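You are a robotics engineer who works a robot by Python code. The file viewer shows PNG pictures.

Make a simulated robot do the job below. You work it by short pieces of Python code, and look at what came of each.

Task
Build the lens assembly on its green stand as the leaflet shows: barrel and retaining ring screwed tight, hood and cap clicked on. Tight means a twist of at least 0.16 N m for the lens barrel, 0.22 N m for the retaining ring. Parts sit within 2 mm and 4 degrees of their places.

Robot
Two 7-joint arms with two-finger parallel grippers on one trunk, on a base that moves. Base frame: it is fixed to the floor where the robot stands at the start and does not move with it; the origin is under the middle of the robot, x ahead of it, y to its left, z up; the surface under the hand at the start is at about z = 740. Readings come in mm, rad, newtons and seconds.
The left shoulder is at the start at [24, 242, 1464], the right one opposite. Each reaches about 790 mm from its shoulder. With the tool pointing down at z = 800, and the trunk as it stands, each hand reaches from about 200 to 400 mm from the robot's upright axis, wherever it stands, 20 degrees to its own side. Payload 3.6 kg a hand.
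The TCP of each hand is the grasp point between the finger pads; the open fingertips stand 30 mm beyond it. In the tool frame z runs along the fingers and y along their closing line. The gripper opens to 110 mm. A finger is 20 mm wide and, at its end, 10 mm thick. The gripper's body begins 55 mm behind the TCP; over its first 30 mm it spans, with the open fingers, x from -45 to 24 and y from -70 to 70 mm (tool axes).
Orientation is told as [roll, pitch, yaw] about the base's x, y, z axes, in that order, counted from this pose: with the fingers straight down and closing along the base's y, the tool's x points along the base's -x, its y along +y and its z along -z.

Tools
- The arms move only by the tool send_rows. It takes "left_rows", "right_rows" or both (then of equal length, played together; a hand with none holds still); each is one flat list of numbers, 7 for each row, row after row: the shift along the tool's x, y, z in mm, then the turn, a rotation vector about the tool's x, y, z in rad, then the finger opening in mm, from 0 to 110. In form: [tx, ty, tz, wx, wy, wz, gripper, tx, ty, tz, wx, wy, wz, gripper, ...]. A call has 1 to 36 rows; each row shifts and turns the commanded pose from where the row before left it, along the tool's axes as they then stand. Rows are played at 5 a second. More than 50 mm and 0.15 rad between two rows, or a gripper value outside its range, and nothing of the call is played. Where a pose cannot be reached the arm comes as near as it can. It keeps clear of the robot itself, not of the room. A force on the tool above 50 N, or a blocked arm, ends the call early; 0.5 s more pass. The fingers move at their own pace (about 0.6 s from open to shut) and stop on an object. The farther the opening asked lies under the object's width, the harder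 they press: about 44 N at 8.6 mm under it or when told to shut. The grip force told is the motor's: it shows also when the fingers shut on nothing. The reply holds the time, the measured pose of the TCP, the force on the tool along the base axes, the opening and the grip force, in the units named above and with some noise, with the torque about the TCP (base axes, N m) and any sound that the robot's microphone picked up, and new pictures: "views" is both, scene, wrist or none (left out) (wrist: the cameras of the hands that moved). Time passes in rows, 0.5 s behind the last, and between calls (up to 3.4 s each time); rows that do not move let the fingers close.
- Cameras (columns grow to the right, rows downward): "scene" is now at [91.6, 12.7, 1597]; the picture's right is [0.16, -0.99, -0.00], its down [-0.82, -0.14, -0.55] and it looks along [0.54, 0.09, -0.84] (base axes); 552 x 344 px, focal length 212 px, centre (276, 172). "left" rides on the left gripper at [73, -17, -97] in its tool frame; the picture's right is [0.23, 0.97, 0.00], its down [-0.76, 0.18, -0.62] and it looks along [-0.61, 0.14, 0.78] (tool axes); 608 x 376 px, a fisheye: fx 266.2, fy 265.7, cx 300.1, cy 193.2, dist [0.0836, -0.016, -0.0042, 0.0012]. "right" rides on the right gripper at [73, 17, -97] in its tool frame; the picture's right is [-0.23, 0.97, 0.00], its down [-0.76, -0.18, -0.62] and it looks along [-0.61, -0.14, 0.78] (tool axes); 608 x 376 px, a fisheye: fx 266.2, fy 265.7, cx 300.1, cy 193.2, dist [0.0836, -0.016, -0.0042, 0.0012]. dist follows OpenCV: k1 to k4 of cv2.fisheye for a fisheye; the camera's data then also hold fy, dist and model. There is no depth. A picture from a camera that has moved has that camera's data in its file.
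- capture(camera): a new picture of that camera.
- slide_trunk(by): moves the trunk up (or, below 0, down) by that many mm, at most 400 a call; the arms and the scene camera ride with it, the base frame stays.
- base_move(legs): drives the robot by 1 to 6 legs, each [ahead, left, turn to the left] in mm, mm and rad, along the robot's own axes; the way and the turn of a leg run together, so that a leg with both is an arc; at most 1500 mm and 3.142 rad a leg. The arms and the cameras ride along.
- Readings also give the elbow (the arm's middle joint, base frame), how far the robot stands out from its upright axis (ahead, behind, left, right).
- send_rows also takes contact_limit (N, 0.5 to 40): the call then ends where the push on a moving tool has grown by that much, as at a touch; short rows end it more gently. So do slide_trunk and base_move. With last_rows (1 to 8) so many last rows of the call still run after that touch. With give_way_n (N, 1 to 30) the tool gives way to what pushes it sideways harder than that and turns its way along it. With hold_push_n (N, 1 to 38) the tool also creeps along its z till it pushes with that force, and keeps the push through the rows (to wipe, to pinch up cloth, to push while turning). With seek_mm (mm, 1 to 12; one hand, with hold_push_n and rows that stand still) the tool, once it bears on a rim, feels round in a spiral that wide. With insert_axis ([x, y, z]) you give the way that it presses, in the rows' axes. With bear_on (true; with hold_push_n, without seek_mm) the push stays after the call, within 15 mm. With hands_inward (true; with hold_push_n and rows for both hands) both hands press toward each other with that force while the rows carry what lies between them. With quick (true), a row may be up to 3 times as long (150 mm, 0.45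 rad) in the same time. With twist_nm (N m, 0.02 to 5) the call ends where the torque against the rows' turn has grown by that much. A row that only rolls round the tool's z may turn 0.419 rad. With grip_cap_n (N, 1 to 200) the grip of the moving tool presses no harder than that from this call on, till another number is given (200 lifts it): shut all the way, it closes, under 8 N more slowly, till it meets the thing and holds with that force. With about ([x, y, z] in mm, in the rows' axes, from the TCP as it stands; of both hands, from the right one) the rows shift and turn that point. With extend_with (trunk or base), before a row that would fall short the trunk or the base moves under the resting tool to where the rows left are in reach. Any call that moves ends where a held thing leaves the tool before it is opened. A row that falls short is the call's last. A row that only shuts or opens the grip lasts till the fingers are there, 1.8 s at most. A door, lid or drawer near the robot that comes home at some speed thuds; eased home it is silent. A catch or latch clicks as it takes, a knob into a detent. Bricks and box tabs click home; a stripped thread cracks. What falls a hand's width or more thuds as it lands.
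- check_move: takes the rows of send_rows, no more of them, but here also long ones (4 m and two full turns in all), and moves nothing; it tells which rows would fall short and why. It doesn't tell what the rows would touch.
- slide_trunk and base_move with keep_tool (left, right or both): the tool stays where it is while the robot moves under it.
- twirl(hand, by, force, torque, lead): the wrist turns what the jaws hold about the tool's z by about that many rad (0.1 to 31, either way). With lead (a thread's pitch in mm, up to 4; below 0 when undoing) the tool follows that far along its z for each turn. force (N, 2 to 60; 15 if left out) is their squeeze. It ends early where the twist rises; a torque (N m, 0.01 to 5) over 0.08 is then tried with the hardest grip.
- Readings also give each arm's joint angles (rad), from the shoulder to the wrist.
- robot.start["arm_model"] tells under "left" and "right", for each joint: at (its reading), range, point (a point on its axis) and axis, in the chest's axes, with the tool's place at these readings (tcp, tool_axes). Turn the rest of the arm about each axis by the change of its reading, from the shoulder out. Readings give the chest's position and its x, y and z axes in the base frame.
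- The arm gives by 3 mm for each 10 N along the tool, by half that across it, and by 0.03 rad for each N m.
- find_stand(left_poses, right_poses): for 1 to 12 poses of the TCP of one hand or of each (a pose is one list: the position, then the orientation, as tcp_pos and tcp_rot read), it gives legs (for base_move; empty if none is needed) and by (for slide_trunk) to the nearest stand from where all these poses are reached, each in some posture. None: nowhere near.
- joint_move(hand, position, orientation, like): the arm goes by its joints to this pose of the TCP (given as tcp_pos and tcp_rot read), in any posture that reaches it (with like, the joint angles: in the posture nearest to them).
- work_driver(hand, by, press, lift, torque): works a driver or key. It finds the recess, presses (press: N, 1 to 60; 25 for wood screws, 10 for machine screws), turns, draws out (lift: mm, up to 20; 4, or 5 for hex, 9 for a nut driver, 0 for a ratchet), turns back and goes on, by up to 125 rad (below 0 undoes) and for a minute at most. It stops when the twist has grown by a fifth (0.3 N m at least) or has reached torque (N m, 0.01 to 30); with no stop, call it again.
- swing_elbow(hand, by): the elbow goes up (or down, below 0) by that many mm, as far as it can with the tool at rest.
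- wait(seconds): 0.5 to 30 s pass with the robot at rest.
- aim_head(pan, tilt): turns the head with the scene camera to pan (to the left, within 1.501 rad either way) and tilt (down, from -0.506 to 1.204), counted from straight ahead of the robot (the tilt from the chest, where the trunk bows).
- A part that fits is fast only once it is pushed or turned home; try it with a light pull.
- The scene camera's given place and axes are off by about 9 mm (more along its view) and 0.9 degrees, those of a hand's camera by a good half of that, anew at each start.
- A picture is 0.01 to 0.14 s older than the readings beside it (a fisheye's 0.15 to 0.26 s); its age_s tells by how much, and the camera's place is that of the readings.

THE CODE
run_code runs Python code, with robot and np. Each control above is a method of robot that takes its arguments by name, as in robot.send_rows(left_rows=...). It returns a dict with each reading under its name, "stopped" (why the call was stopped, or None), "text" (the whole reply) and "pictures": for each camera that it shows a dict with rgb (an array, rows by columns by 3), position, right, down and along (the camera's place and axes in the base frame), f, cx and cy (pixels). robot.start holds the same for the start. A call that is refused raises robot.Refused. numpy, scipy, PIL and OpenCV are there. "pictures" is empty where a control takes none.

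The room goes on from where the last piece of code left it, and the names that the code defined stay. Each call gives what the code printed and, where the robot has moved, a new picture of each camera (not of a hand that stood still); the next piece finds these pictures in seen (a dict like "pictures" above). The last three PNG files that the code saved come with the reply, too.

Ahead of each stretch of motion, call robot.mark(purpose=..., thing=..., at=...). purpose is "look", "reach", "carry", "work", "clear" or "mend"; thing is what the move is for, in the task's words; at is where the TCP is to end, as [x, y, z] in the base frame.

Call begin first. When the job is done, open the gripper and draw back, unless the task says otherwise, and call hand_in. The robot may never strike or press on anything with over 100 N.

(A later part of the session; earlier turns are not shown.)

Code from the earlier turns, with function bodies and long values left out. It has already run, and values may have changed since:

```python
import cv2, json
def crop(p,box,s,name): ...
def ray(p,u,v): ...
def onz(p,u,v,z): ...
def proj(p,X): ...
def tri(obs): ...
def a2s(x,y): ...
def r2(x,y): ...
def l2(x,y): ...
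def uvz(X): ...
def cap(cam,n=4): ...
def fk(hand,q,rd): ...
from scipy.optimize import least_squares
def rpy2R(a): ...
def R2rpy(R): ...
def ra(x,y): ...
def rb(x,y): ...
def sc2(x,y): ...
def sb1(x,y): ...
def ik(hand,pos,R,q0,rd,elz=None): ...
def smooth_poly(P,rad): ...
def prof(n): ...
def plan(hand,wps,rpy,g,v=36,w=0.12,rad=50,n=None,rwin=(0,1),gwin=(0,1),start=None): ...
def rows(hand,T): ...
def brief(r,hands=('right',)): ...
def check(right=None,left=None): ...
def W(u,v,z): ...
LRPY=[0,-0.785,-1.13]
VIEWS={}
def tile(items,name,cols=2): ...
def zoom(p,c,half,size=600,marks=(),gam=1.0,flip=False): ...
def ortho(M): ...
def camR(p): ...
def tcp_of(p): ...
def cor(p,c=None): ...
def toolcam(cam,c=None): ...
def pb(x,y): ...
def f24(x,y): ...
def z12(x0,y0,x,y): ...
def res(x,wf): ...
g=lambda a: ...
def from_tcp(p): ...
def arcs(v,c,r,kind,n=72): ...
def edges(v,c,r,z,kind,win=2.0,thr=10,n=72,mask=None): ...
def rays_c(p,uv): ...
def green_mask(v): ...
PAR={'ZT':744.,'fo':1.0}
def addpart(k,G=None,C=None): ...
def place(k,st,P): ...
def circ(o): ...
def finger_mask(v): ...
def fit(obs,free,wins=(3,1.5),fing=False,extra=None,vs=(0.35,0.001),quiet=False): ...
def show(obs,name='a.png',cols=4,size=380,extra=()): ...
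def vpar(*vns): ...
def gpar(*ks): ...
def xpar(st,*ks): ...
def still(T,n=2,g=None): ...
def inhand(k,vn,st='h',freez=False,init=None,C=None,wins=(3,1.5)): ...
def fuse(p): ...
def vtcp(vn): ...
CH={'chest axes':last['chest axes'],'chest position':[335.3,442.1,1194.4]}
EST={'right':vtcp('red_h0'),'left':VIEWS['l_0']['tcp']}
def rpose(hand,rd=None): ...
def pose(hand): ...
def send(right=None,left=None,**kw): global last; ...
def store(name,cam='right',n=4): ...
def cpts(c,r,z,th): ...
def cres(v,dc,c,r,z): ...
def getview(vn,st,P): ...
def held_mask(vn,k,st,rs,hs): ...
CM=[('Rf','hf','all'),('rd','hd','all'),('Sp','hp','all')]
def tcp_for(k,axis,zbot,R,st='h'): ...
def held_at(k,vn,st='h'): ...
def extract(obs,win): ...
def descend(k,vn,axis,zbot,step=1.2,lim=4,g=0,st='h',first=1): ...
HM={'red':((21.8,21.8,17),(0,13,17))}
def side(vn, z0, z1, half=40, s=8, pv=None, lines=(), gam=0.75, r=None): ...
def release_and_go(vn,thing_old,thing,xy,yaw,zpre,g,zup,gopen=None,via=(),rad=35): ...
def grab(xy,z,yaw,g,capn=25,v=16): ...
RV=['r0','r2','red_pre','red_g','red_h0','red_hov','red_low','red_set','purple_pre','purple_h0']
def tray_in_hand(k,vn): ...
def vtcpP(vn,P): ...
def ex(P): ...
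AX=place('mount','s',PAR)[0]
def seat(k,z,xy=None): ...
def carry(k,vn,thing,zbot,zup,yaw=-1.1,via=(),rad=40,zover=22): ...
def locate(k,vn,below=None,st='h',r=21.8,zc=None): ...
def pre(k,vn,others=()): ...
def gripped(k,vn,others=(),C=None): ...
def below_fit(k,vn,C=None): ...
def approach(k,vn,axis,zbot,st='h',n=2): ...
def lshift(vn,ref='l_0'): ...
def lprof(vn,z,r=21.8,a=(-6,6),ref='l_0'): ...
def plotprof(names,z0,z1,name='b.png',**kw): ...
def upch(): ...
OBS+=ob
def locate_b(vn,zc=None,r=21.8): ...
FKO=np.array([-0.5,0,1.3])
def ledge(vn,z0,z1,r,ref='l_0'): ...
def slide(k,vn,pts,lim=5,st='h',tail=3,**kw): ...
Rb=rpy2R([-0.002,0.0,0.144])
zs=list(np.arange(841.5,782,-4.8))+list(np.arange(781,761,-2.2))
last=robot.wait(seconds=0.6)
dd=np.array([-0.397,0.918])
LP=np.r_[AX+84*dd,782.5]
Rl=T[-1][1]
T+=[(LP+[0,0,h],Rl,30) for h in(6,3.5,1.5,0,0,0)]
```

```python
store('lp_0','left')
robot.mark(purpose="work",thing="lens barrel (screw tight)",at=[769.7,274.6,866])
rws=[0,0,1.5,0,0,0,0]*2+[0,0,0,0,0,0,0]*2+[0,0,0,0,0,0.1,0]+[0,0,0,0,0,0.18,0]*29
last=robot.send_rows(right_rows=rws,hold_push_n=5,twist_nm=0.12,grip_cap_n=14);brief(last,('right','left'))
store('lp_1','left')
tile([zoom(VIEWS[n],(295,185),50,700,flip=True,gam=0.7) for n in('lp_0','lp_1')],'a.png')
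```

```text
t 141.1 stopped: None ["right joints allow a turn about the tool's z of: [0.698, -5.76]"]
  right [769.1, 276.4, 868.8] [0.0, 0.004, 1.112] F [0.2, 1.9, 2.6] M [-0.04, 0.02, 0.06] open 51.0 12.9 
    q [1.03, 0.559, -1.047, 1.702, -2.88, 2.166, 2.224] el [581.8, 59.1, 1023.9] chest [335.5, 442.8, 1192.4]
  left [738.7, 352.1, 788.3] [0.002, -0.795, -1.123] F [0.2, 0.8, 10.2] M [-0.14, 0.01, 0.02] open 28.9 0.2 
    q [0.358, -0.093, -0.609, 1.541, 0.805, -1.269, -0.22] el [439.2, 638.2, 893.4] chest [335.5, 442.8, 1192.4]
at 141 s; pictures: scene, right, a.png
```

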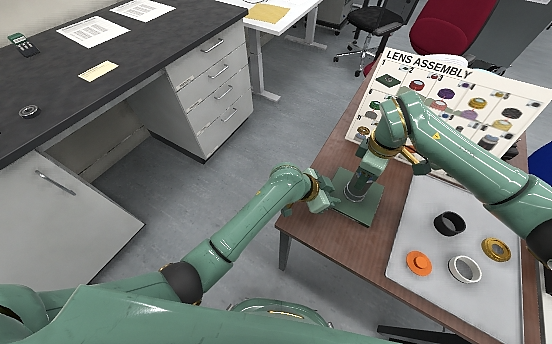

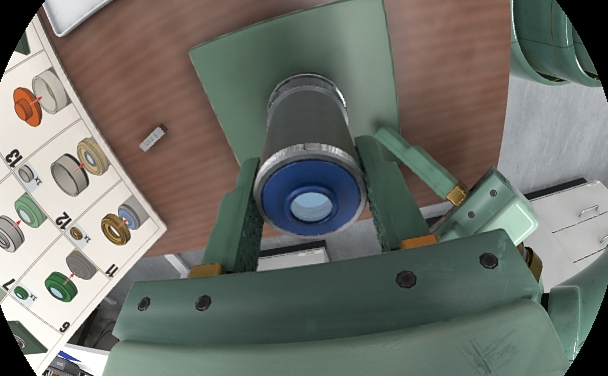

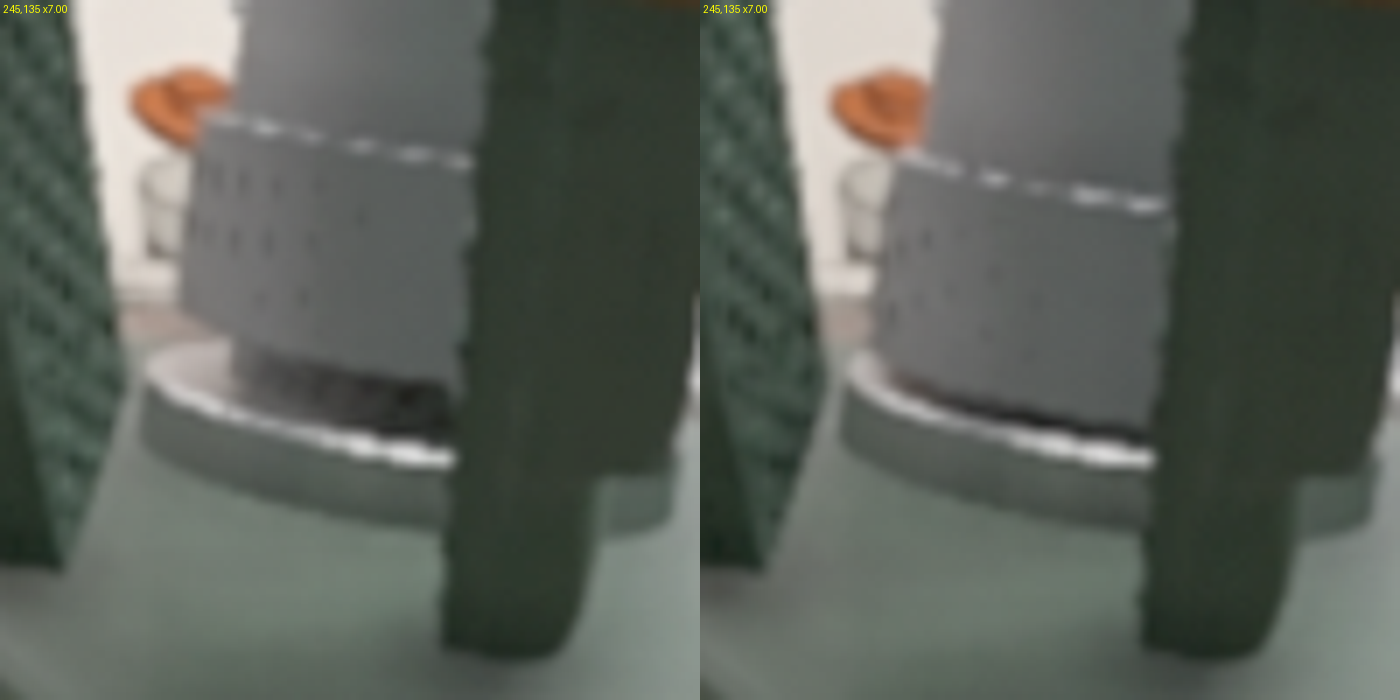

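```python
rws=[0,0,0,0,0,0,61]+[0,0,-1,0,0,-0.14,61]+[0,0,0,0,0,-0.4,61]*12+[0,0,0,0,0,-0.2,61]+[0,0,0,0,0,0,61]*3
print(robot.check_move(right_rows=rws)['text'])
last=robot.send_rows(right_rows=rws);brief(last,('right','left'));EST['right']=rpose('right');upch()
def look_top(vn,obs,vs=(1.0,0.0015),mask=None):
    store(vn)
    if mask: held_mask(vn,*mask)
    fit([(vn,)+o for o in obs],vpar(vn),vs=vs,wins=(4,2.5,1.5));EST['right']=vtcp(vn);t,R=EST['right'];print('tcp',t,'off',t[:2]-AX,R2rpy(R))
seat('barrel',767.6)
look_top('barrel_rg',[('mount','s',[('Rf','hf',(0,70)),('Sp','hp',(0,130))]),('barrel','s',[('R','h','all')])])
show([('barrel_rg','barrel','s'),('barrel_rg','mount','s',[CM[0],CM[2]])],cols=2,size=700)
```

```text
every row is in reach
t 145.7 stopped: None ["right joints allow a turn about the tool's z of: [5.76, -0.698]"]
  right [769.4, 274.1, 866.3] [0.001, -0.006, -0.031] F [0.0, 0.1, -0.1] M [-0.03, -0.02, -0.03] open 61.1 0.0 
    q [1.714, 0.593, -2.009, 1.709, -2.014, 1.337, -2.349] el [633.2, 47.0, 1179.3] chest [335.6, 442.8, 1193.4]
  left [738.7, 352.0, 788.3] [0.002, -0.793, -1.124] F [-0.4, 2.5, 11.0] M [-0.14, 0.05, -0.01] open 28.9 0.0 
    q [0.358, -0.093, -0.609, 1.538, 0.805, -1.269, -0.222] el [443.5, 639.9, 895.2] chest [335.6, 442.8, 1193.4]
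    barrel_rg cam-derived [769.563 274.59  865.391]
barrel_rg:0=-0.78(0.13)  barrel_rg:1=1.07(0.12)  barrel_rg:2=1.29(0.16)  barrel_rg:3=0.0006(0.0012)  barrel_rg:4=0.0013(0.0000)  barrel_rg:5=0.0003(0.0014)
  n 102 med res px 0.456
tcp [768.674 275.335 867.287] off [-1.032  0.76 ] [ 0.002 -0.004 -0.031]
at 146 s; pictures: scene, right, a.png
```

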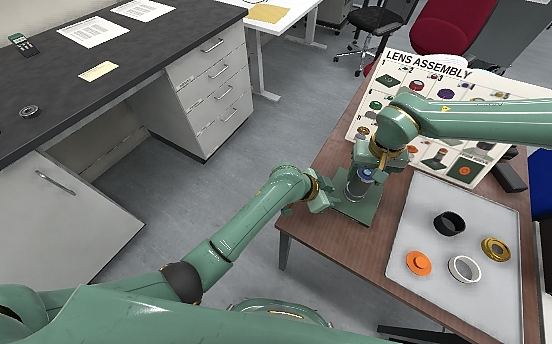

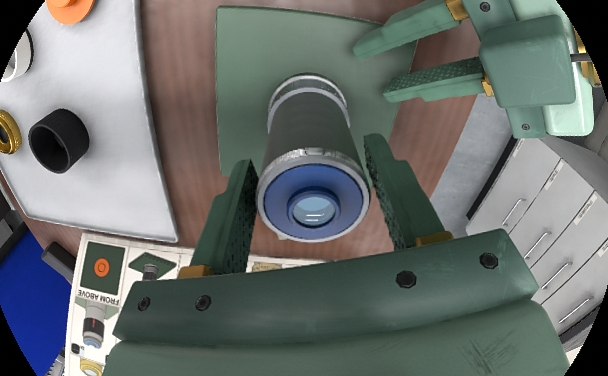

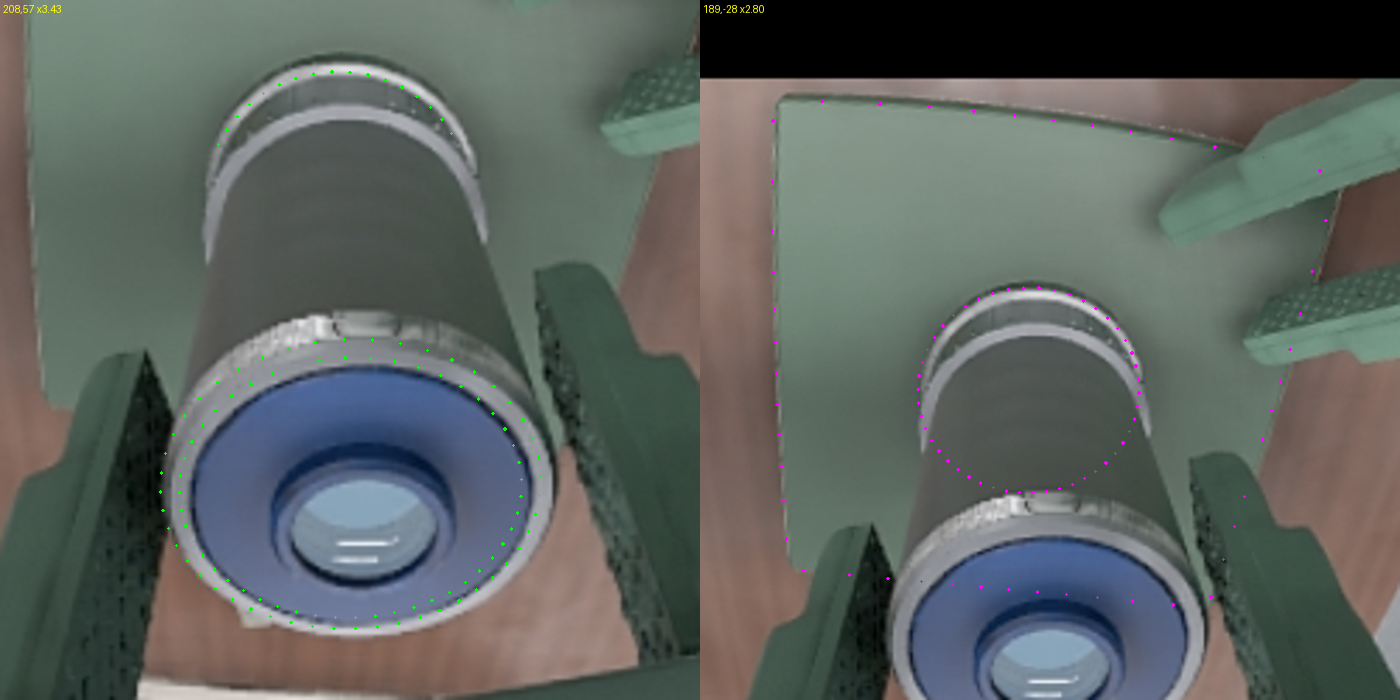

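```python
def manual(k,vn,st,pts,rk,hk,z=None):
    v=getview(vn,st,PAR);dc=rays_c(v,np.array(pts,float));c,z0=place(k,st,PAR)
    f=lambda x:cres(v,dc,x[:2],PAR[f'{k}.{rk}'] if isinstance(rk,str) else rk,(x[2] if z is None else z)+PAR[f'{k}.{hk}'])
    s=least_squares(f,np.r_[c,z0]);print('manual',s.x,np.round(s.fun,1));PAR[f'{k}.{st}.x'],PAR[f'{k}.{st}.y'],PAR[f'{k}.{st}.z']=s.x[0],s.x[1],(s.x[2] if z is None else z)
zz=lambda x0,y0,s,L:[(x0+x/s-.5,y0+y/s-.5) for x,y in L]
manual('barrel','barrel_rg','ht',zz(208,57,3.43,[(360,366),(192,495),(531,495),(250,400),(480,400),(362,625),(225,575),(500,577)]),'ri','h')
o=inhand('barrel','barrel_rg',st='ht',freez=True,C=[('R','h',(110,180)),('ri','h','all')],wins=(1.2,1.0))
show([o],cols=1,size=700)
```

```text
manual [  2.13    0.681 -98.755] [ 0.3 -0.2 -0.9  0.3 -0.2 -0.2 -0.3  1.3]
barrel.ht.x=1.38(0.13)  barrel.ht.y=0.56(0.05)  barrel.ht.z=-98.10(0.15)
  n 98 med res px 0.177
at 146 s; pictures: a.png
```

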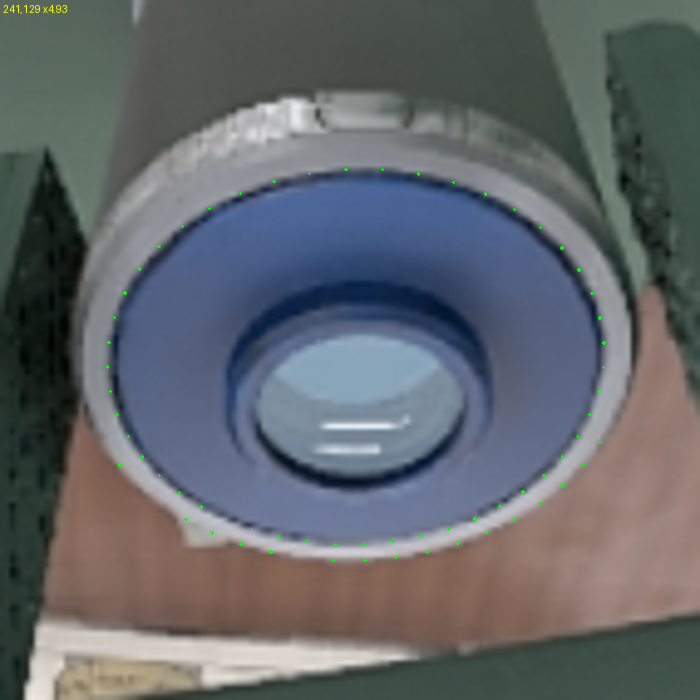

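```python
last=robot.send_rows(right_rows=[-1.0,0.6,0,0,0,0,61]+[0,0,0,0,0,0,0]*2,grip_cap_n=14);brief(last)
rws=[0,0,0,0,0,0.1,0]+[0,0,0,0,0,0.15,0]*35
last=robot.send_rows(right_rows=rws,hold_push_n=4,twist_nm=0.12);brief(last,('right','left'))
store('lp_2','left')
tile([zoom(VIEWS[n],(295,185),50,700,flip=True,gam=0.7) for n in('lp_1','lp_2')],'a.png')
```

```text
t 147.3 stopped: None ["right joints allow a turn about the tool's z of: [5.76, -0.698]"]
  right [770.6, 276.2, 867.5] [-0.001, -0.001, -0.032] F [-1.3, 3.5, -0.1] M [-0.03, 0.06, -0.08] open 50.9 13.5 
    q [1.716, 0.586, -2.009, 1.696, -2.007, 1.342, -2.358] el [632.3, 51.7, 1178.1] chest [335.6, 443.1, 1193.4]
t 154.9 stopped: None ["right joints allow a turn about the tool's z of: [0.524, -5.934]"]
  right [770.1, 275.9, 867.1] [0.001, -0.002, 0.907] F [0.6, 4.9, 3.3] M [-0.06, 0.03, 0.04] open 51.1 12.5 
    q [1.119, 0.6, -1.187, 1.698, -2.714, 2.014, 2.557] el [592.1, 48.1, 1046.7] chest [336.0, 442.7, 1193.8]
  left [738.7, 352.1, 788.3] [0.002, -0.794, -1.124] F [0.9, 1.0, 9.9] M [-0.13, 0.05, 0.01] open 28.9 0.2 
    q [0.358, -0.093, -0.609, 1.536, 0.805, -1.265, -0.222] el [443.5, 639.9, 895.2] chest [336.0, 442.7, 1193.8]
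at 155 s; pictures: scene, right, a.png
```

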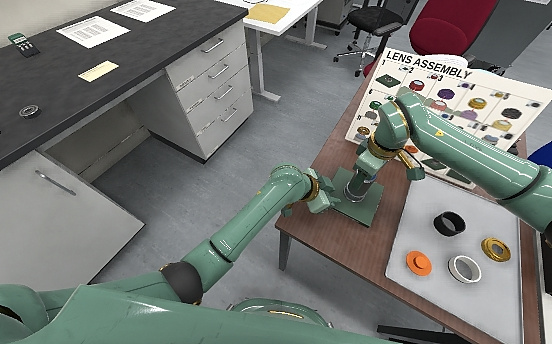

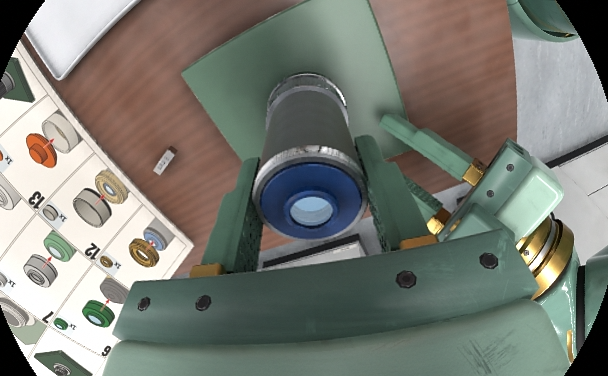

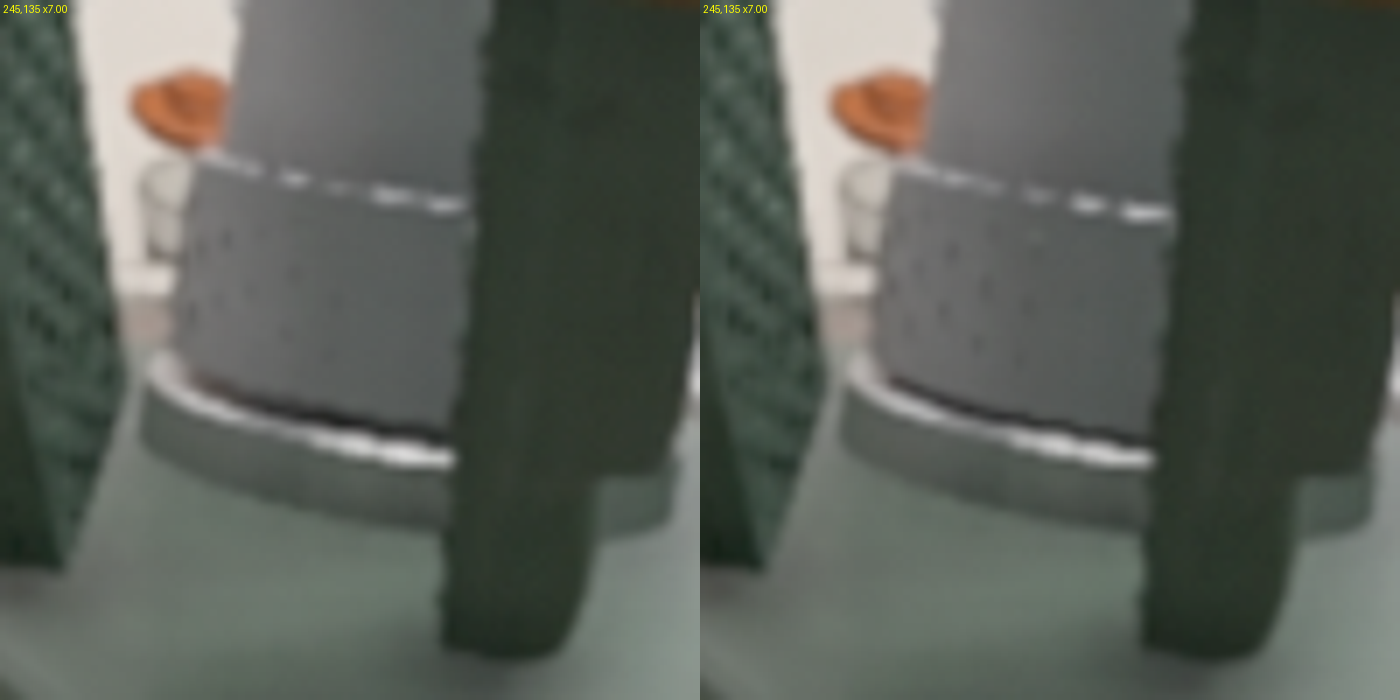

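```python
def stroke(g=61,back=5.35,step=0.15,push=4,tw=0.12,capn=14):
    n=int((back-0.2)//0.4);rest=back-n*0.4
    rws=[0,0,0,0,0,0,g]+[0,0,-0.8,0,0,-min(0.14,rest/2),g]+[0,0,0,0,0,-0.4,g]*n+[0,0,0,0,0,-(rest-min(0.14,rest/2)),g]+[0,0,0,0,0,0,g]*2+[0,0,0,0,0,0,0]
    global last
    last=robot.send_rows(right_rows=rws,grip_cap_n=capn);brief(last)
    if last['stopped']: return
    rws=[0,0,0,0,0,0.1,0]+[0,0,0,0,0,step,0]*int(round((back-0.1)/step))
    last=robot.send_rows(right_rows=rws,hold_push_n=push,twist_nm=tw);brief(last,('right','left'))
stroke()
store('lp_3','left')
tile([zoom(VIEWS[n],(295,185),50,700,flip=True,gam=0.7) for n in('lp_2','lp_3')],'a.png')
```

```text
t 159.6 stopped: None ["right joints allow a turn about the tool's z of: [5.76, -0.698]"]
  right [770.1, 275.2, 863.9] [0.002, -0.006, -0.023] F [0.1, 0.4, 1.0] M [-0.04, -0.03, 0.0] open 51.8 12.6 
    q [1.737, 0.576, -2.049, 1.698, -1.979, 1.299, -2.344] el [632.2, 52.2, 1183.9] chest [335.7, 441.8, 1194.3]
t 167.3 stopped: None ["right joints allow a turn about the tool's z of: [0.524, -5.934]"]
  right [768.9, 276.4, 863.4] [0.001, -0.001, 0.908] F [-0.2, 2.4, 3.2] M [0.01, 0.02, 0.04] open 51.8 12.8 
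    q [1.154, 0.609, -1.244, 1.693, -2.662, 1.965, 2.597] el [594.6, 49.3, 1054.6] chest [335.5, 442.0, 1194.3]
  left [738.7, 352.0, 788.3] [0.003, -0.793, -1.123] F [1.5, 0.8, 10.6] M [-0.14, 0.07, 0.03] open 28.9 0.0 
    q [0.358, -0.093, -0.609, 1.536, 0.805, -1.265, -0.222] el [443.5, 639.9, 895.2] chest [335.5, 442.0, 1194.3]
at 167 s; pictures: scene, a.png
```

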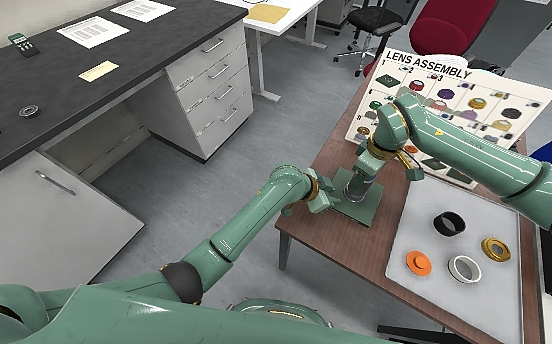

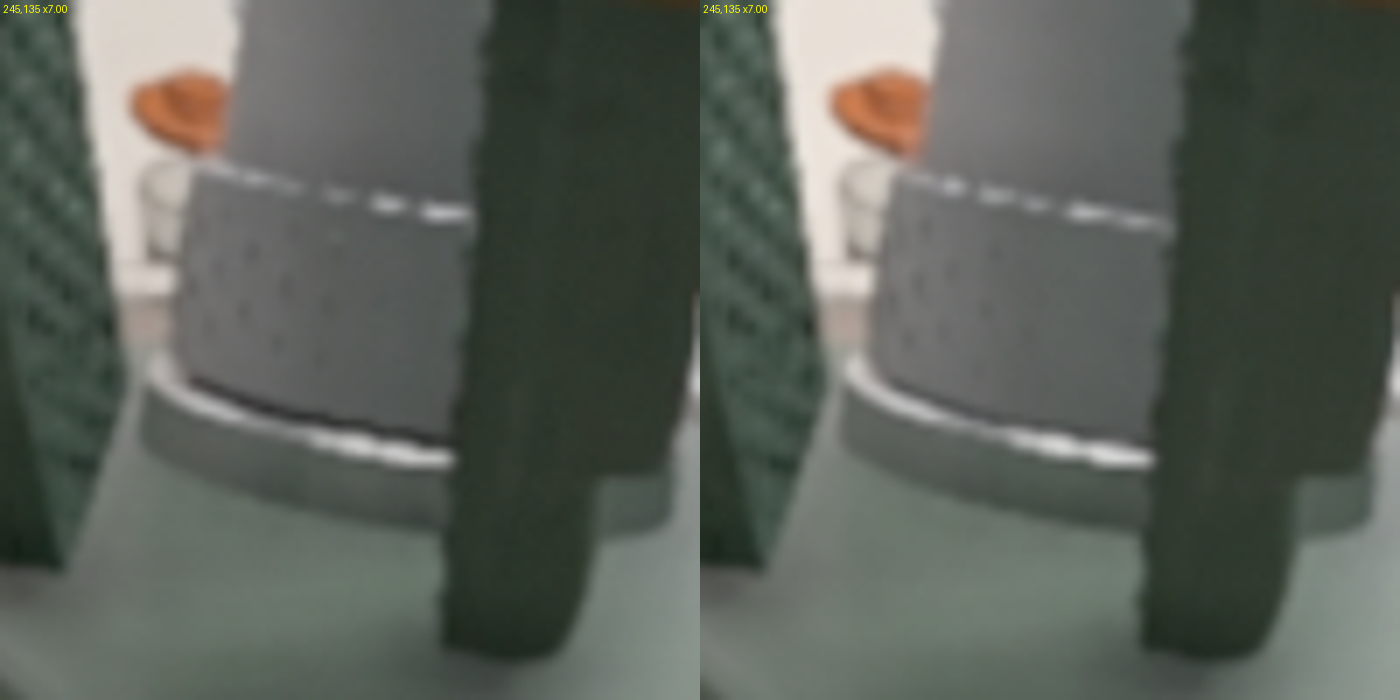

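```python
def stroke(g=61,back=5.35,step=0.15,push=4,tw=0.12,capn=14,up=0.8):
    n=int((back-0.2)//0.4);rest=back-n*0.4
    rws=[0,0,0,0,0,0,g]+[0,0,-up,0,0,-min(0.14,rest/2),g]+[0,0,0,0,0,-0.4,g]*n+[0,0,0,0,0,-min(0.4,rest-min(0.14,rest/2)),g]+[0,0,0,0,0,0,g]*2+[0,0,0,0,0,0,0]
    global last
    last=robot.send_rows(right_rows=rws,grip_cap_n=capn);brief(last)
    if last['stopped']: return
    rws=[0,0,0,0,0,min(0.1,step),0]+[0,0,0,0,0,step,0]*min(35,int(round((back-0.1)/step)))
    last=robot.send_rows(right_rows=rws,hold_push_n=push,twist_nm=tw);brief(last,('right','left'))
stroke(back=4.5,step=0.12,up=1.5)
store('lp_4','left')
tile([zoom(VIEWS[n],(295,185),50,700,flip=True,gam=0.7) for n in('lp_3','lp_4')],'a.png')
```

```text
t 171.7 stopped: None ["right joints allow a turn about the tool's z of: [5.061, -1.571]"]
  right [769.9, 274.7, 861.2] [-0.001, -0.001, -0.879] F [-3.6, -1.0, -0.1] M [0.05, -0.09, 0.01] open 51.1 13.7 
    q [1.672, 0.597, -1.962, 1.689, -2.049, 1.375, -1.531] el [632.9, 51.5, 1169.1] chest [335.4, 441.6, 1194.3]
t 177.4 stopped: stopped in row 26 (right hand): the torque grew by the amount asked; the commanded pose is now the measured one ["right joints allow a turn about the tool's z of: [2.094, -4.363]", 'stopped in row 26 (right hand): the torque grew by the amount asked; the commanded pose is now the measured one']
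  right [769.6, 276.0, 862.3] [0.001, 0.0, 2.509] F [-0.6, -1.1, 1.0] M [0.0, 0.03, -0.06] open 50.8 12.5 
    q [1.367, 0.641, -1.541, 1.696, -2.395, 1.717, 1.183] el [610.0, 36.5, 1101.1] chest [336.1, 441.5, 1194.1]
  left [739.0, 352.1, 788.4] [0.002, -0.794, -1.125] F [0.1, 0.1, 1.1] M [-0.02, 0.02, 0.0] open 29.1 0.0 
    q [0.356, -0.091, -0.609, 1.539, 0.805, -1.265, -0.222] el [443.5, 639.9, 895.2] chest [336.1, 441.5, 1194.1]
at 177 s; pictures: scene, right, a.png
```

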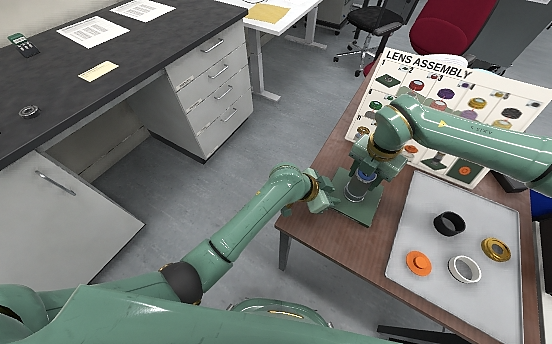

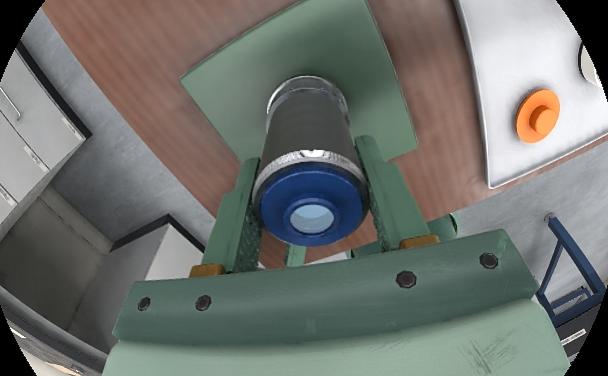

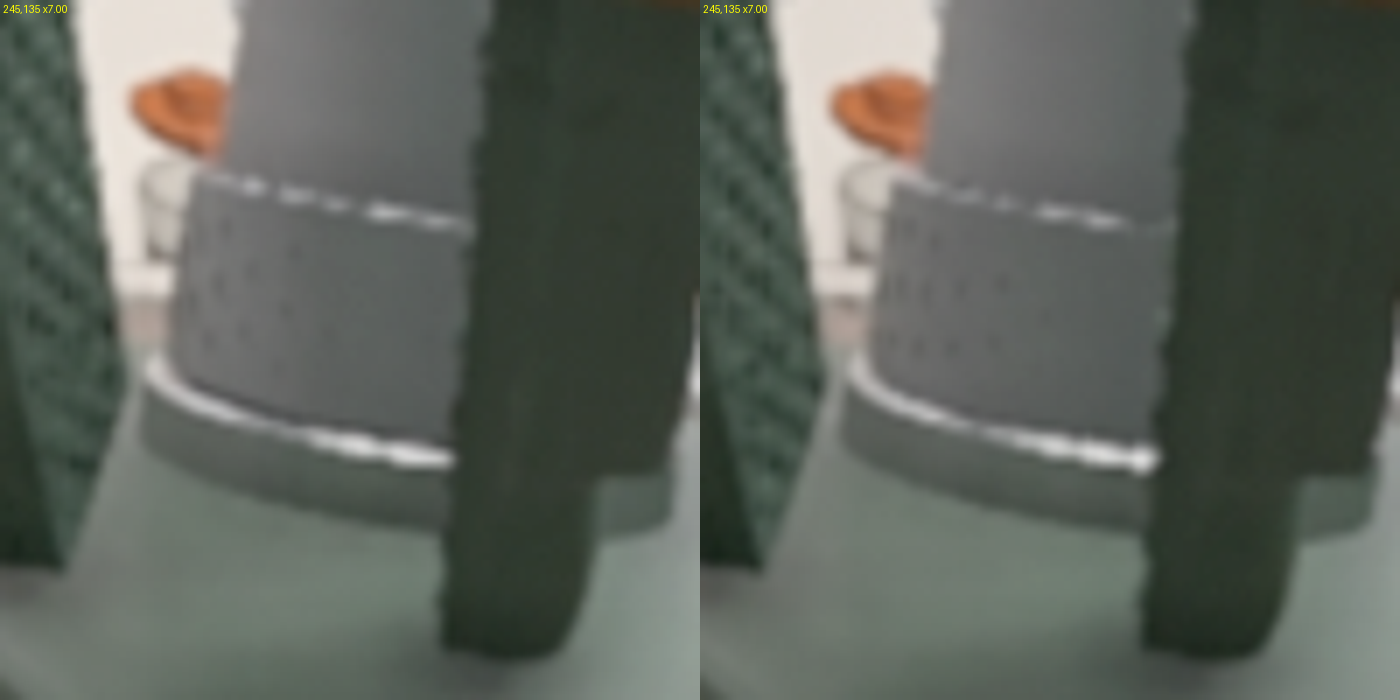

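```python
def tighten(step,n,ldown=0,tw=0.35,**kw):
    global last
    k=2 if ldown else 0
    rr=[0,0,0,0,0,0,0]*k+[0,0,0,0,0,step,0]*n+[0,0,0,0,0,0,0]*3;a=dict(right_rows=rr)
    if ldown:
        d=rpose('left')[1].T@[0,0,-ldown/2];a['left_rows']=[*map(float,d),0,0,0,30]*2+[0,0,0,0,0,0,30]*(n+3)
    last=robot.send_rows(**a,twist_nm=tw,**kw);brief(last,('right','left'))
tighten(0.005,4,ldown=4.5)
```

```text
t 179.6 stopped: None ["left joints allow a turn about the tool's z of: [5.411, -0.175]", "right joints allow a turn about the tool's z of: [2.094, -4.363]"]
  right [769.6, 276.0, 862.3] [0.0, -0.001, 2.498] F [-0.1, -0.3, 0.2] M [0.03, 0.01, 0.19] open 50.8 12.3 
    q [1.363, 0.641, -1.539, 1.695, -2.396, 1.719, 1.196] el [610.0, 36.5, 1101.1] chest [335.7, 441.6, 1194.3]
  left [738.3, 350.0, 787.8] [0.0, -0.804, -1.122] F [0.0, 0.2, 10.9] M [-0.19, 0.01, 0.0] open 29.2 0.2 
    q [0.356, -0.091, -0.609, 1.532, 0.806, -1.246, -0.232] el [443.5, 639.9, 895.2] chest [335.7, 441.6, 1194.3]
at 180 s; pictures: scene
```

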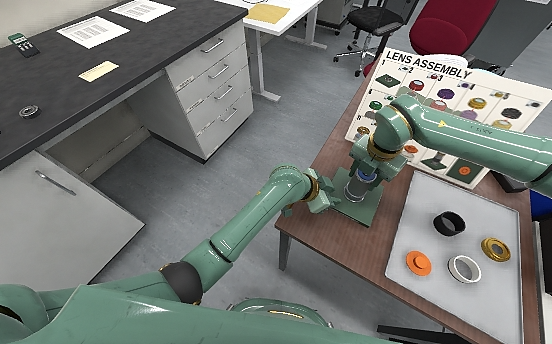

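```python
tighten(0.005,2)
last=robot.wait(seconds=0.5);brief(last)
```

```text
t 180.7 stopped: None ["right joints allow a turn about the tool's z of: [2.094, -4.363]"]
  right [769.6, 276.0, 862.3] [0.0, 0.0, 2.482] F [0.6, -0.7, 0.6] M [-0.02, -0.01, 0.2] open 50.8 12.6 
    q [1.361, 0.641, -1.538, 1.695, -2.398, 1.721, 1.208] el [611.6, 39.9, 1100.9] chest [335.7, 441.6, 1194.3]
  left [738.3, 350.0, 787.8] [0.0, -0.804, -1.122] F [-0.2, 0.6, 10.6] M [-0.16, 0.01, 0.02] open 29.2 0.2 
    q [0.356, -0.091, -0.609, 1.532, 0.806, -1.246, -0.232] el [443.5, 639.9, 895.2] chest [335.7, 441.6, 1194.3]
t 181.2 stopped: None []
  right [769.6, 276.0, 862.3] [0.0, 0.0, 2.482] F [0.2, 0.4, 1.3] M [-0.01, 0.01, 0.17] open 50.8 12.5 
    q [1.361, 0.641, -1.538, 1.695, -2.398, 1.721, 1.208] el [611.6, 39.9, 1100.9] chest [335.7, 441.6, 1194.3]
at 181 s; pictures: scene
```

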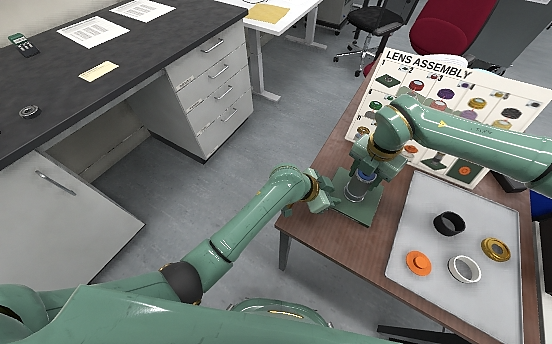

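```python
EST['right']=rpose('right');store('bt0')
tighten(0.0125,8,tw=0.15,grip_cap_n=26)
EST['right']=rpose('right');store('bt1');store('lp_5','left')
tile([zoom(VIEWS[n],(308,160),90,600,gam=0.8) for n in('bt0','bt1')]+[zoom(VIEWS[n],(285,160),130,600,flip=True,gam=0.7) for n in('lp_4','lp_5')],'a.png')
```

```text
bt0 cam-derived [768.436 276.878 862.634]
t 183.9 stopped: None ["right joints allow a turn about the tool's z of: [1.92, -4.538]"]
  right [769.7, 276.0, 862.3] [0.0, -0.001, 2.39] F [0.7, 0.4, 0.7] M [-0.02, -0.04, 0.24] open 51.1 26.4 
    q [1.351, 0.641, -1.52, 1.693, -2.412, 1.733, 1.293] el [608.0, 36.5, 1098.5] chest [335.6, 441.6, 1194.3]
  left [738.3, 350.0, 787.8] [0.0, -0.804, -1.122] F [-0.8, -0.6, 11.3] M [-0.19, -0.03, 0.03] open 29.2 0.1 
    q [0.356, -0.091, -0.609, 1.532, 0.808, -1.246, -0.232] el [443.5, 639.9, 895.2] chest [335.6, 441.6, 1194.3]
    bt1 cam-derived [768.656 276.641 860.303]
at 184 s; pictures: scene, right, a.png
```

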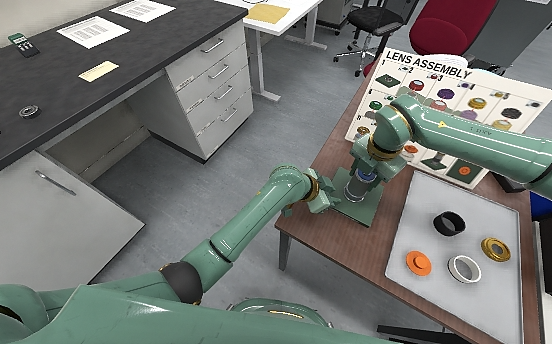

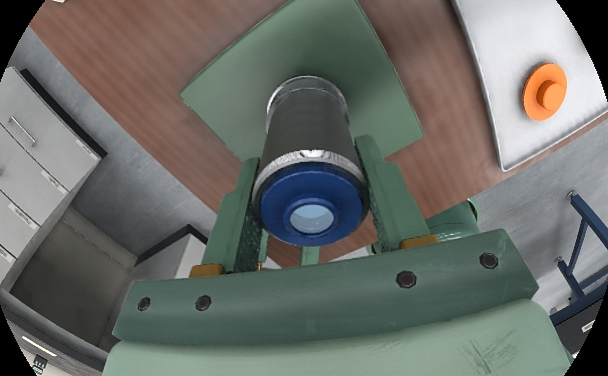

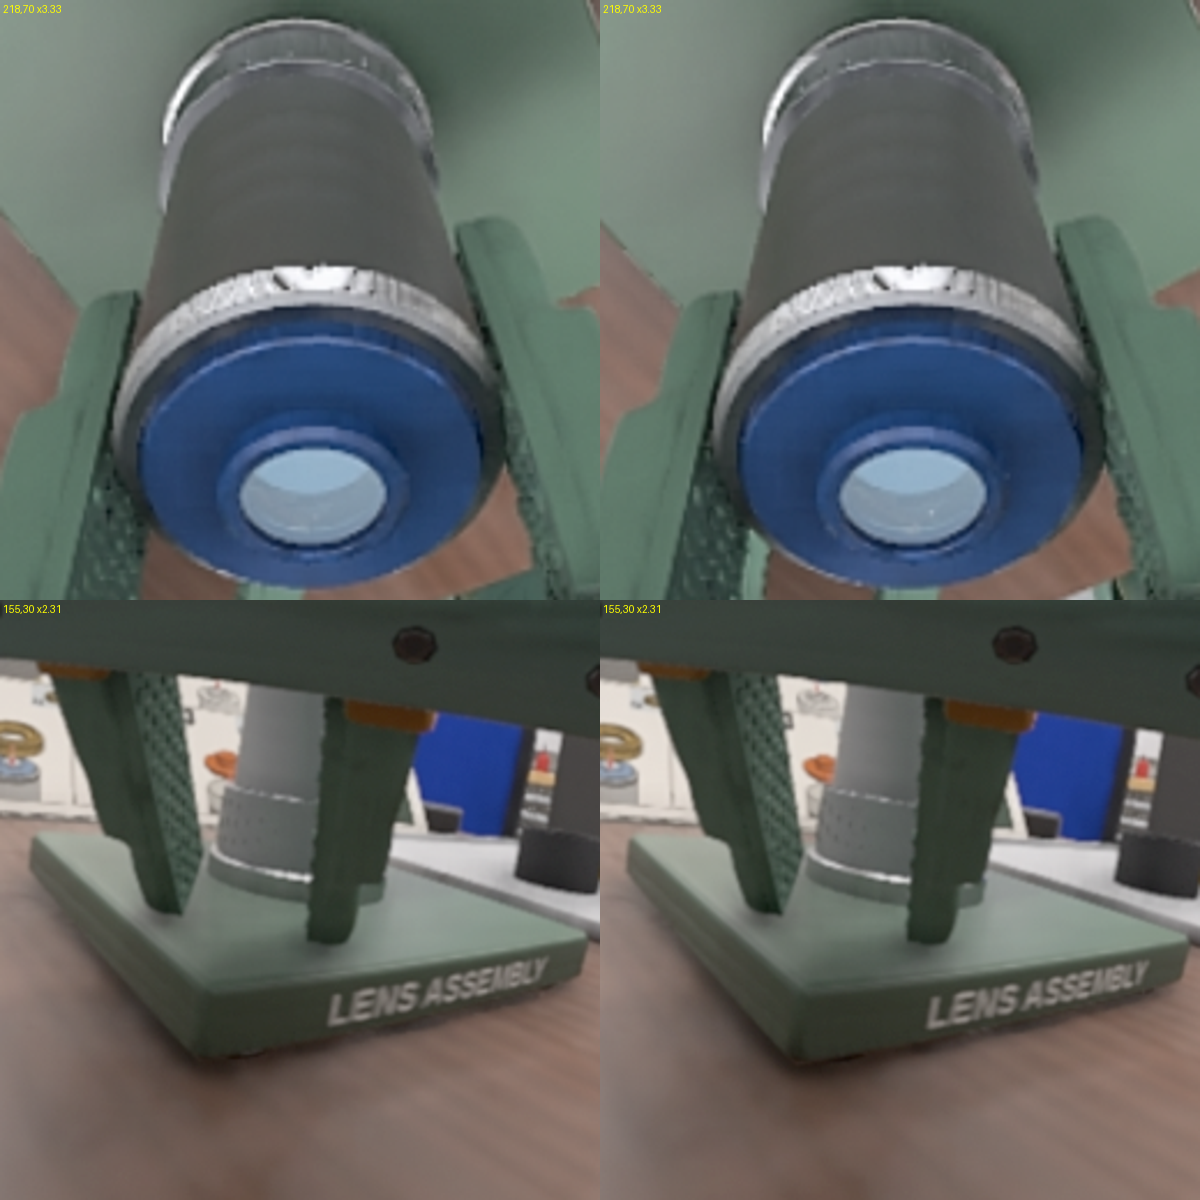

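```python
seat('barrel',764.7)
sxy=place('sleeve','t',PAR)[0];t,R=rpose('right');t=np.array([769.6,275.3,862.0]);EST['right']=(t,R);tgt=np.r_[sxy,825]
T=[(t,R,66)]+still(plan('right',[[t[0],t[1],935],[sxy[0],sxy[1],895],tgt],[0,0,-1.1],(66,76),rad=[28,35],rwin=(0,0.95),gwin=(0,0.2),w=0.145),3)
print(len(T));check(T)
robot.mark(purpose="reach",thing="black focus sleeve",at=[float(x) for x in tgt])
send(T);upch()
ob=pre('sleeve','sleeve_pre',('orange',));RV.append('sleeve_pre');OBS+=ob
show(ob,cols=2,size=640)
```

```text
28
every row is in reach
t 189.9 stopped: None ["right joints allow a turn about the tool's z of: [4.887, -1.222]"]
  right [711.3, 20.0, 823.8] [-0.004, 0.002, -1.113] F [0.8, 0.0, -0.8] M [-0.03, 0.01, 0.0] open 75.9 0.0 
    q [1.545, 1.232, -1.943, 1.723, -2.065, 1.248, -1.827] el [485.7, -82.6, 1160.4] chest [335.4, 441.5, 1194.8]
    fk [711.267  21.029 824.541]
    sleeve_pre cam-derived [710.852  21.622 824.081]
sleeve_pre:0=0.36(0.13)  sleeve_pre:1=0.40(0.17)  sleeve_pre:2=-0.02(0.23)  sleeve_pre:3=-0.0008(0.0014)  sleeve_pre:4=-0.0004(0.0014)  sleeve_pre:5=0.0000(0.0015)
  n 103 med res px 0.15
tcp [712.161  21.352 823.886] [-0.004  0.001 -1.112] part in hand frame [  1.823   1.786 -81.848]
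at 190 s; pictures: scene, right, a.png
```

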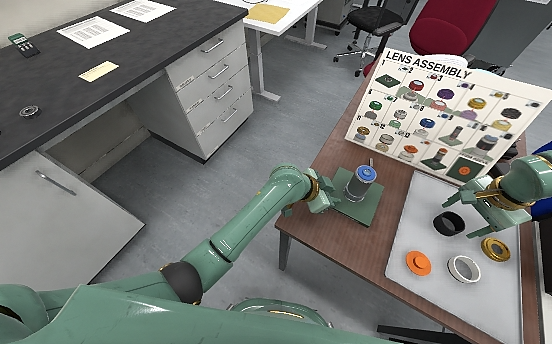

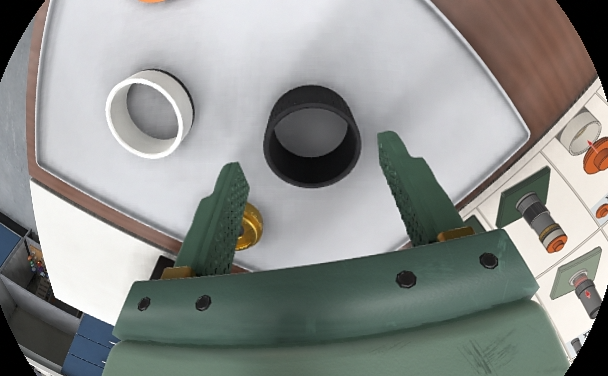

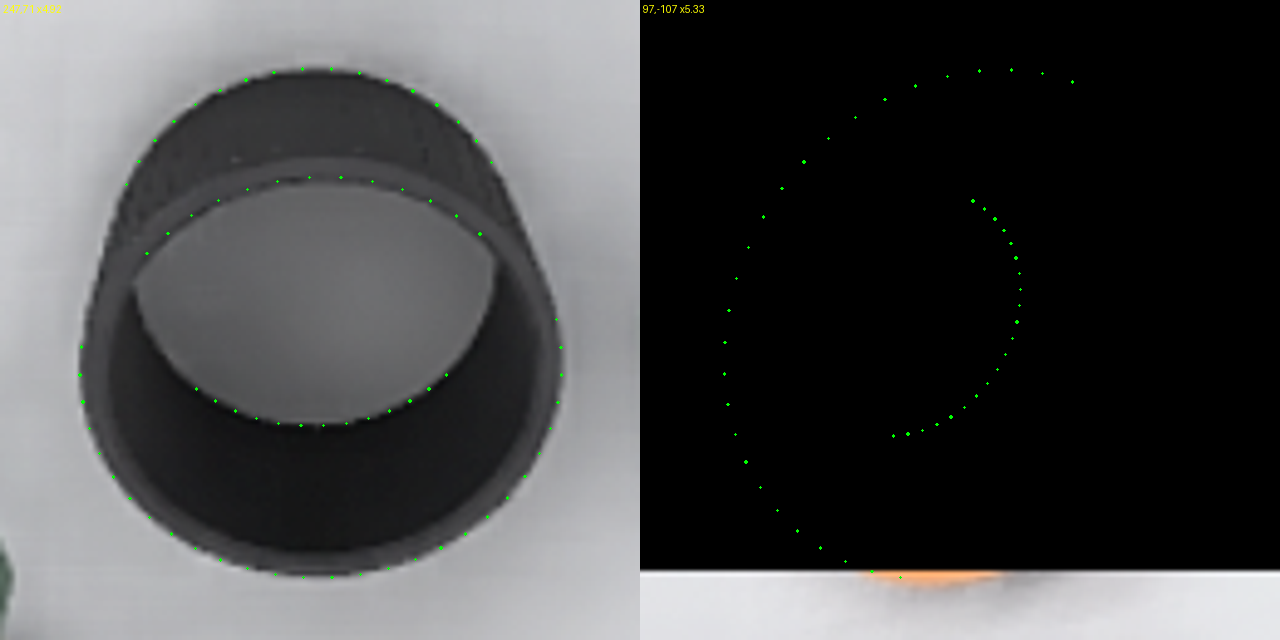

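```python
addpart('sleeve',dict(R=PAR['sleeve.R'],h=PAR['sleeve.h'],ri=26.2,rb=27),[('R','h','all'),('R',None,'near'),('rb',None,(105,180)),('ri','h','all')])
fit([('sleeve_pre','sleeve','t'),('sleeve_pre','hood','t'),('barrel_g','sleeve','t'),('barrel_pre','sleeve','t')],gpar('sleeve')+vpar('sleeve_pre'),vs=(0.6,0.0015))
EST['right']=vtcp('sleeve_pre')
grab(sxy,790,-1.1,76,capn=22);upch()
ob=gripped('sleeve','sleeve_h0',('hood',))
```

```text
sleeve.R=29.61(0.05)  sleeve.h=35.15(0.12)  sleeve.ri=26.15(0.05)  sleeve.rb=26.62(0.07)  sleeve_pre:0=0.32(0.09)  sleeve_pre:1=0.45(0.12)  sleeve_pre:2=0.07(0.14)  sleeve_pre:3=0.0006(0.0013)  sleeve_pre:4=-0.0009(0.0011)  sleeve_pre:5=-0.0010(0.0009)
  n 591 med res px 0.158
t 192.2 stopped: None ["right joints allow a turn about the tool's z of: [4.887, -1.222]"]
  right [712.9, 19.7, 789.2] [0.004, 0.0, -1.098] F [-0.3, -0.5, 0.5] M [-0.02, -0.01, 0.0] open 58.6 21.8 
    q [1.457, 1.18, -1.941, 1.641, -2.046, 1.141, -1.817] el [494.5, -75.3, 1143.9] chest [335.4, 441.5, 1194.8]
    fk [713.571  19.451 789.967]
    sleeve_h0 cam-derived [713.182  21.036 789.127]
expected [  0.056  -0.206 -47.835] tcp [714.226  20.447 789.866] prior [713.664  20.114 789.028]
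sleeve.h2.x=-0.01(0.11)  sleeve.h2.y=-0.30(0.07)  sleeve.h2.z=-47.67(0.17)
  n 149 med res px 0.256
sleeve.h.x=0.05(0.05)  sleeve.h.y=-0.30(0.07)
  n 150 med res px 0.273
at 192 s; pictures: scene, right, a.png
```

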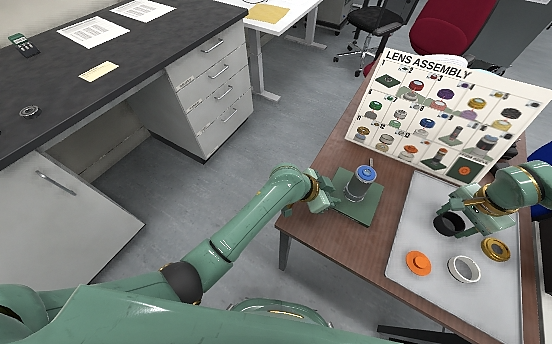

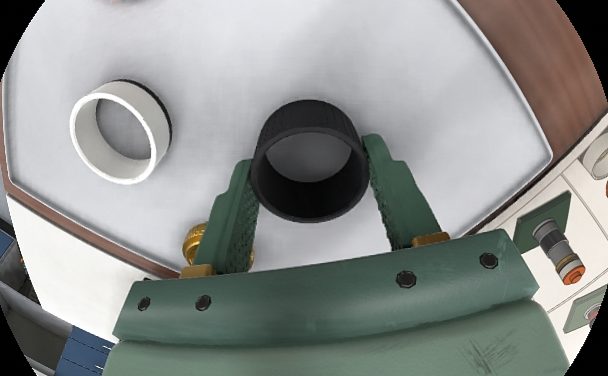

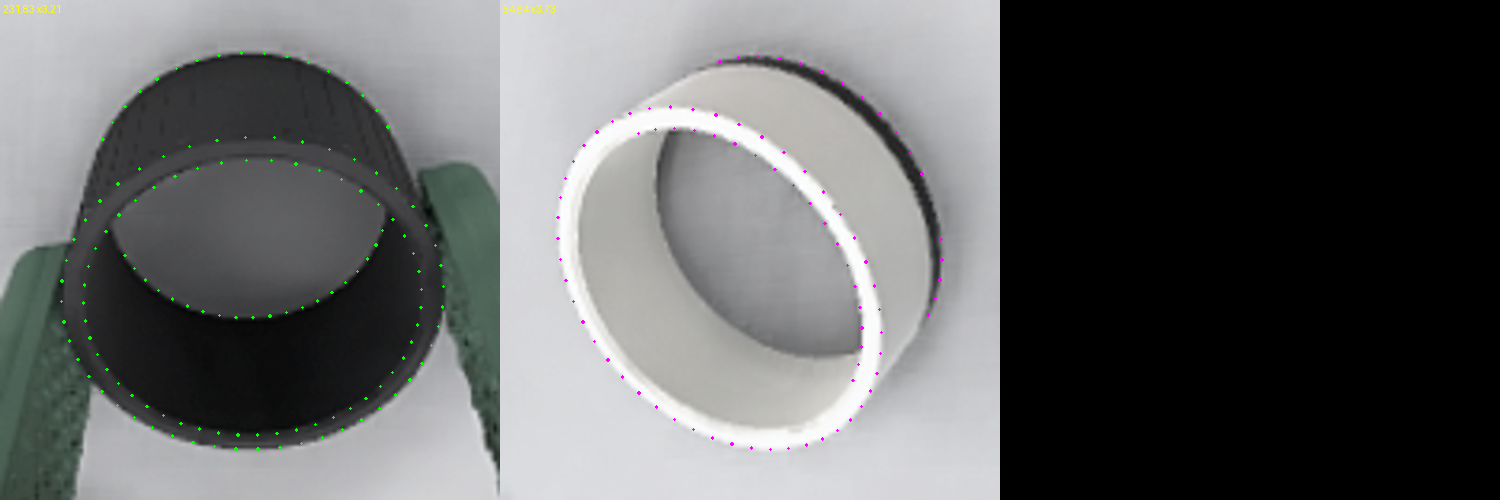

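```python
HM['sleeve']=((29.6,29.6),(0,35.3))
carry('sleeve','sleeve_h0','black focus sleeve',886,865,yaw=-1.1,via=[[748,175,950]],rad=[40,40,20],zover=22);upch()
def left_mask(vn):
    v=getview(vn,'s',PAR);t,R=rpose('left');m=np.zeros((376,608),np.uint8);g=last['left_opening']/2
    for (x0,x1),(y0,y1),(z0,z1) in [((-14,14),(g-4,g+24),(-55,34)),((-14,14),(-g+4,-g-24),(-55,34)),((-48,28),(-74,74),(-115,-52))]:
        pts=np.array([[x,y,z] for x in np.linspace(x0,x1,3) for y in np.linspace(y0,y1,4) for z in np.linspace(z0,z1,4)])@R.T+t
        cv2.fillConvexPoly(m,cv2.convexHull(np.round(proj(v,pts)).astype(np.int32)),1)
    return m>0
def locate2(k,vn,obs=(),marks=(),half=85,cy=140):
    if np.linalg.norm(np.array(last['chest position'])-CH['chest position'])<3.5:
        t,R=EST['right'];EST['right']=((t+(fk('right',last['right_joint angles'],CH)[0]-FKO))/2,R)
    store(vn);held_mask(vn,k,'h',*HM[k]);VIEWS[vn]['mask']|=left_mask(vn)
    fit([(vn,'mount','s',[('Rf','hf',(0,70)),('Sp','hp','all')])]+[(vn,)+o for o in obs],vpar(vn),vs=(0.7,0.0012),quiet=True,wins=(2.5,1.2))
    inhand(k,vn,st='h2',init=[PAR[f'{k}.h.{a}'] for a in 'xyz'],freez=True,wins=(2,1.2))
    hb=held_at(k,vn);print('in hand',[round(float(PAR[f'{k}.h.{a}']),2) for a in 'xyz'],'held bottom',hb,'off axis',hb[:2]-AX,'tcp',vtcp(vn)[0],'prior',VIEWS[vn]['tcp'][0],R2rpy(vtcp(vn)[1]))
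    v=getview(vn,'s',PAR);mk=[(proj(v,cpts(AX,PAR['mount.Rf'],PAR['mount.s.z'],arcs(v,AX,31,(0,80),48))),'magenta')]
    mk+=[(proj(v,cpts(AX,r_,z,arcs(v,AX,r_,kind,48))),'lime') for r_,z,kind in marks]
    tile([zoom(v,(308,cy),half,1000,mk,0.75)],'a.png',1)
FKO=np.array([-0.7,-0.3,0.6])
MK=[(25.0,868.7,'all'),(21.8,872.7,'all'),(11,876,'all'),(29.2,786.7,'near')]
locate2('sleeve','sleeve_hov',marks=MK)
```

```text
t 195.7 stopped: None ["right joints allow a turn about the tool's z of: [4.887, -1.745]"]
  right [769.0, 275.1, 931.8] [0.002, -0.003, -1.097] F [-0.6, -0.1, -0.7] M [-0.02, 0.02, 0.01] open 58.6 21.4 
    q [1.721, 0.661, -1.794, 1.778, -2.098, 1.62, -1.398] el [622.4, 34.0, 1187.7] chest [335.1, 441.7, 1192.6]
    fk [769.543 274.151 935.083]
    sleeve_hov cam-derived [769.064 274.398 933.307]
sleeve.h2.x=0.07(0.11)  sleeve.h2.y=-0.32(0.06)  sleeve.h2.z=-47.66(0.17)
  n 140 med res px 0.228
in hand [0.05, -0.3, -47.78] held bottom [769.366 274.299 885.394] off axis [-0.34  -0.276] tcp [769.544 274.523 933.173] prior [769.594 274.592 933.526] [ 0.001 -0.001 -1.098]
at 196 s; pictures: scene, right, a.png
```

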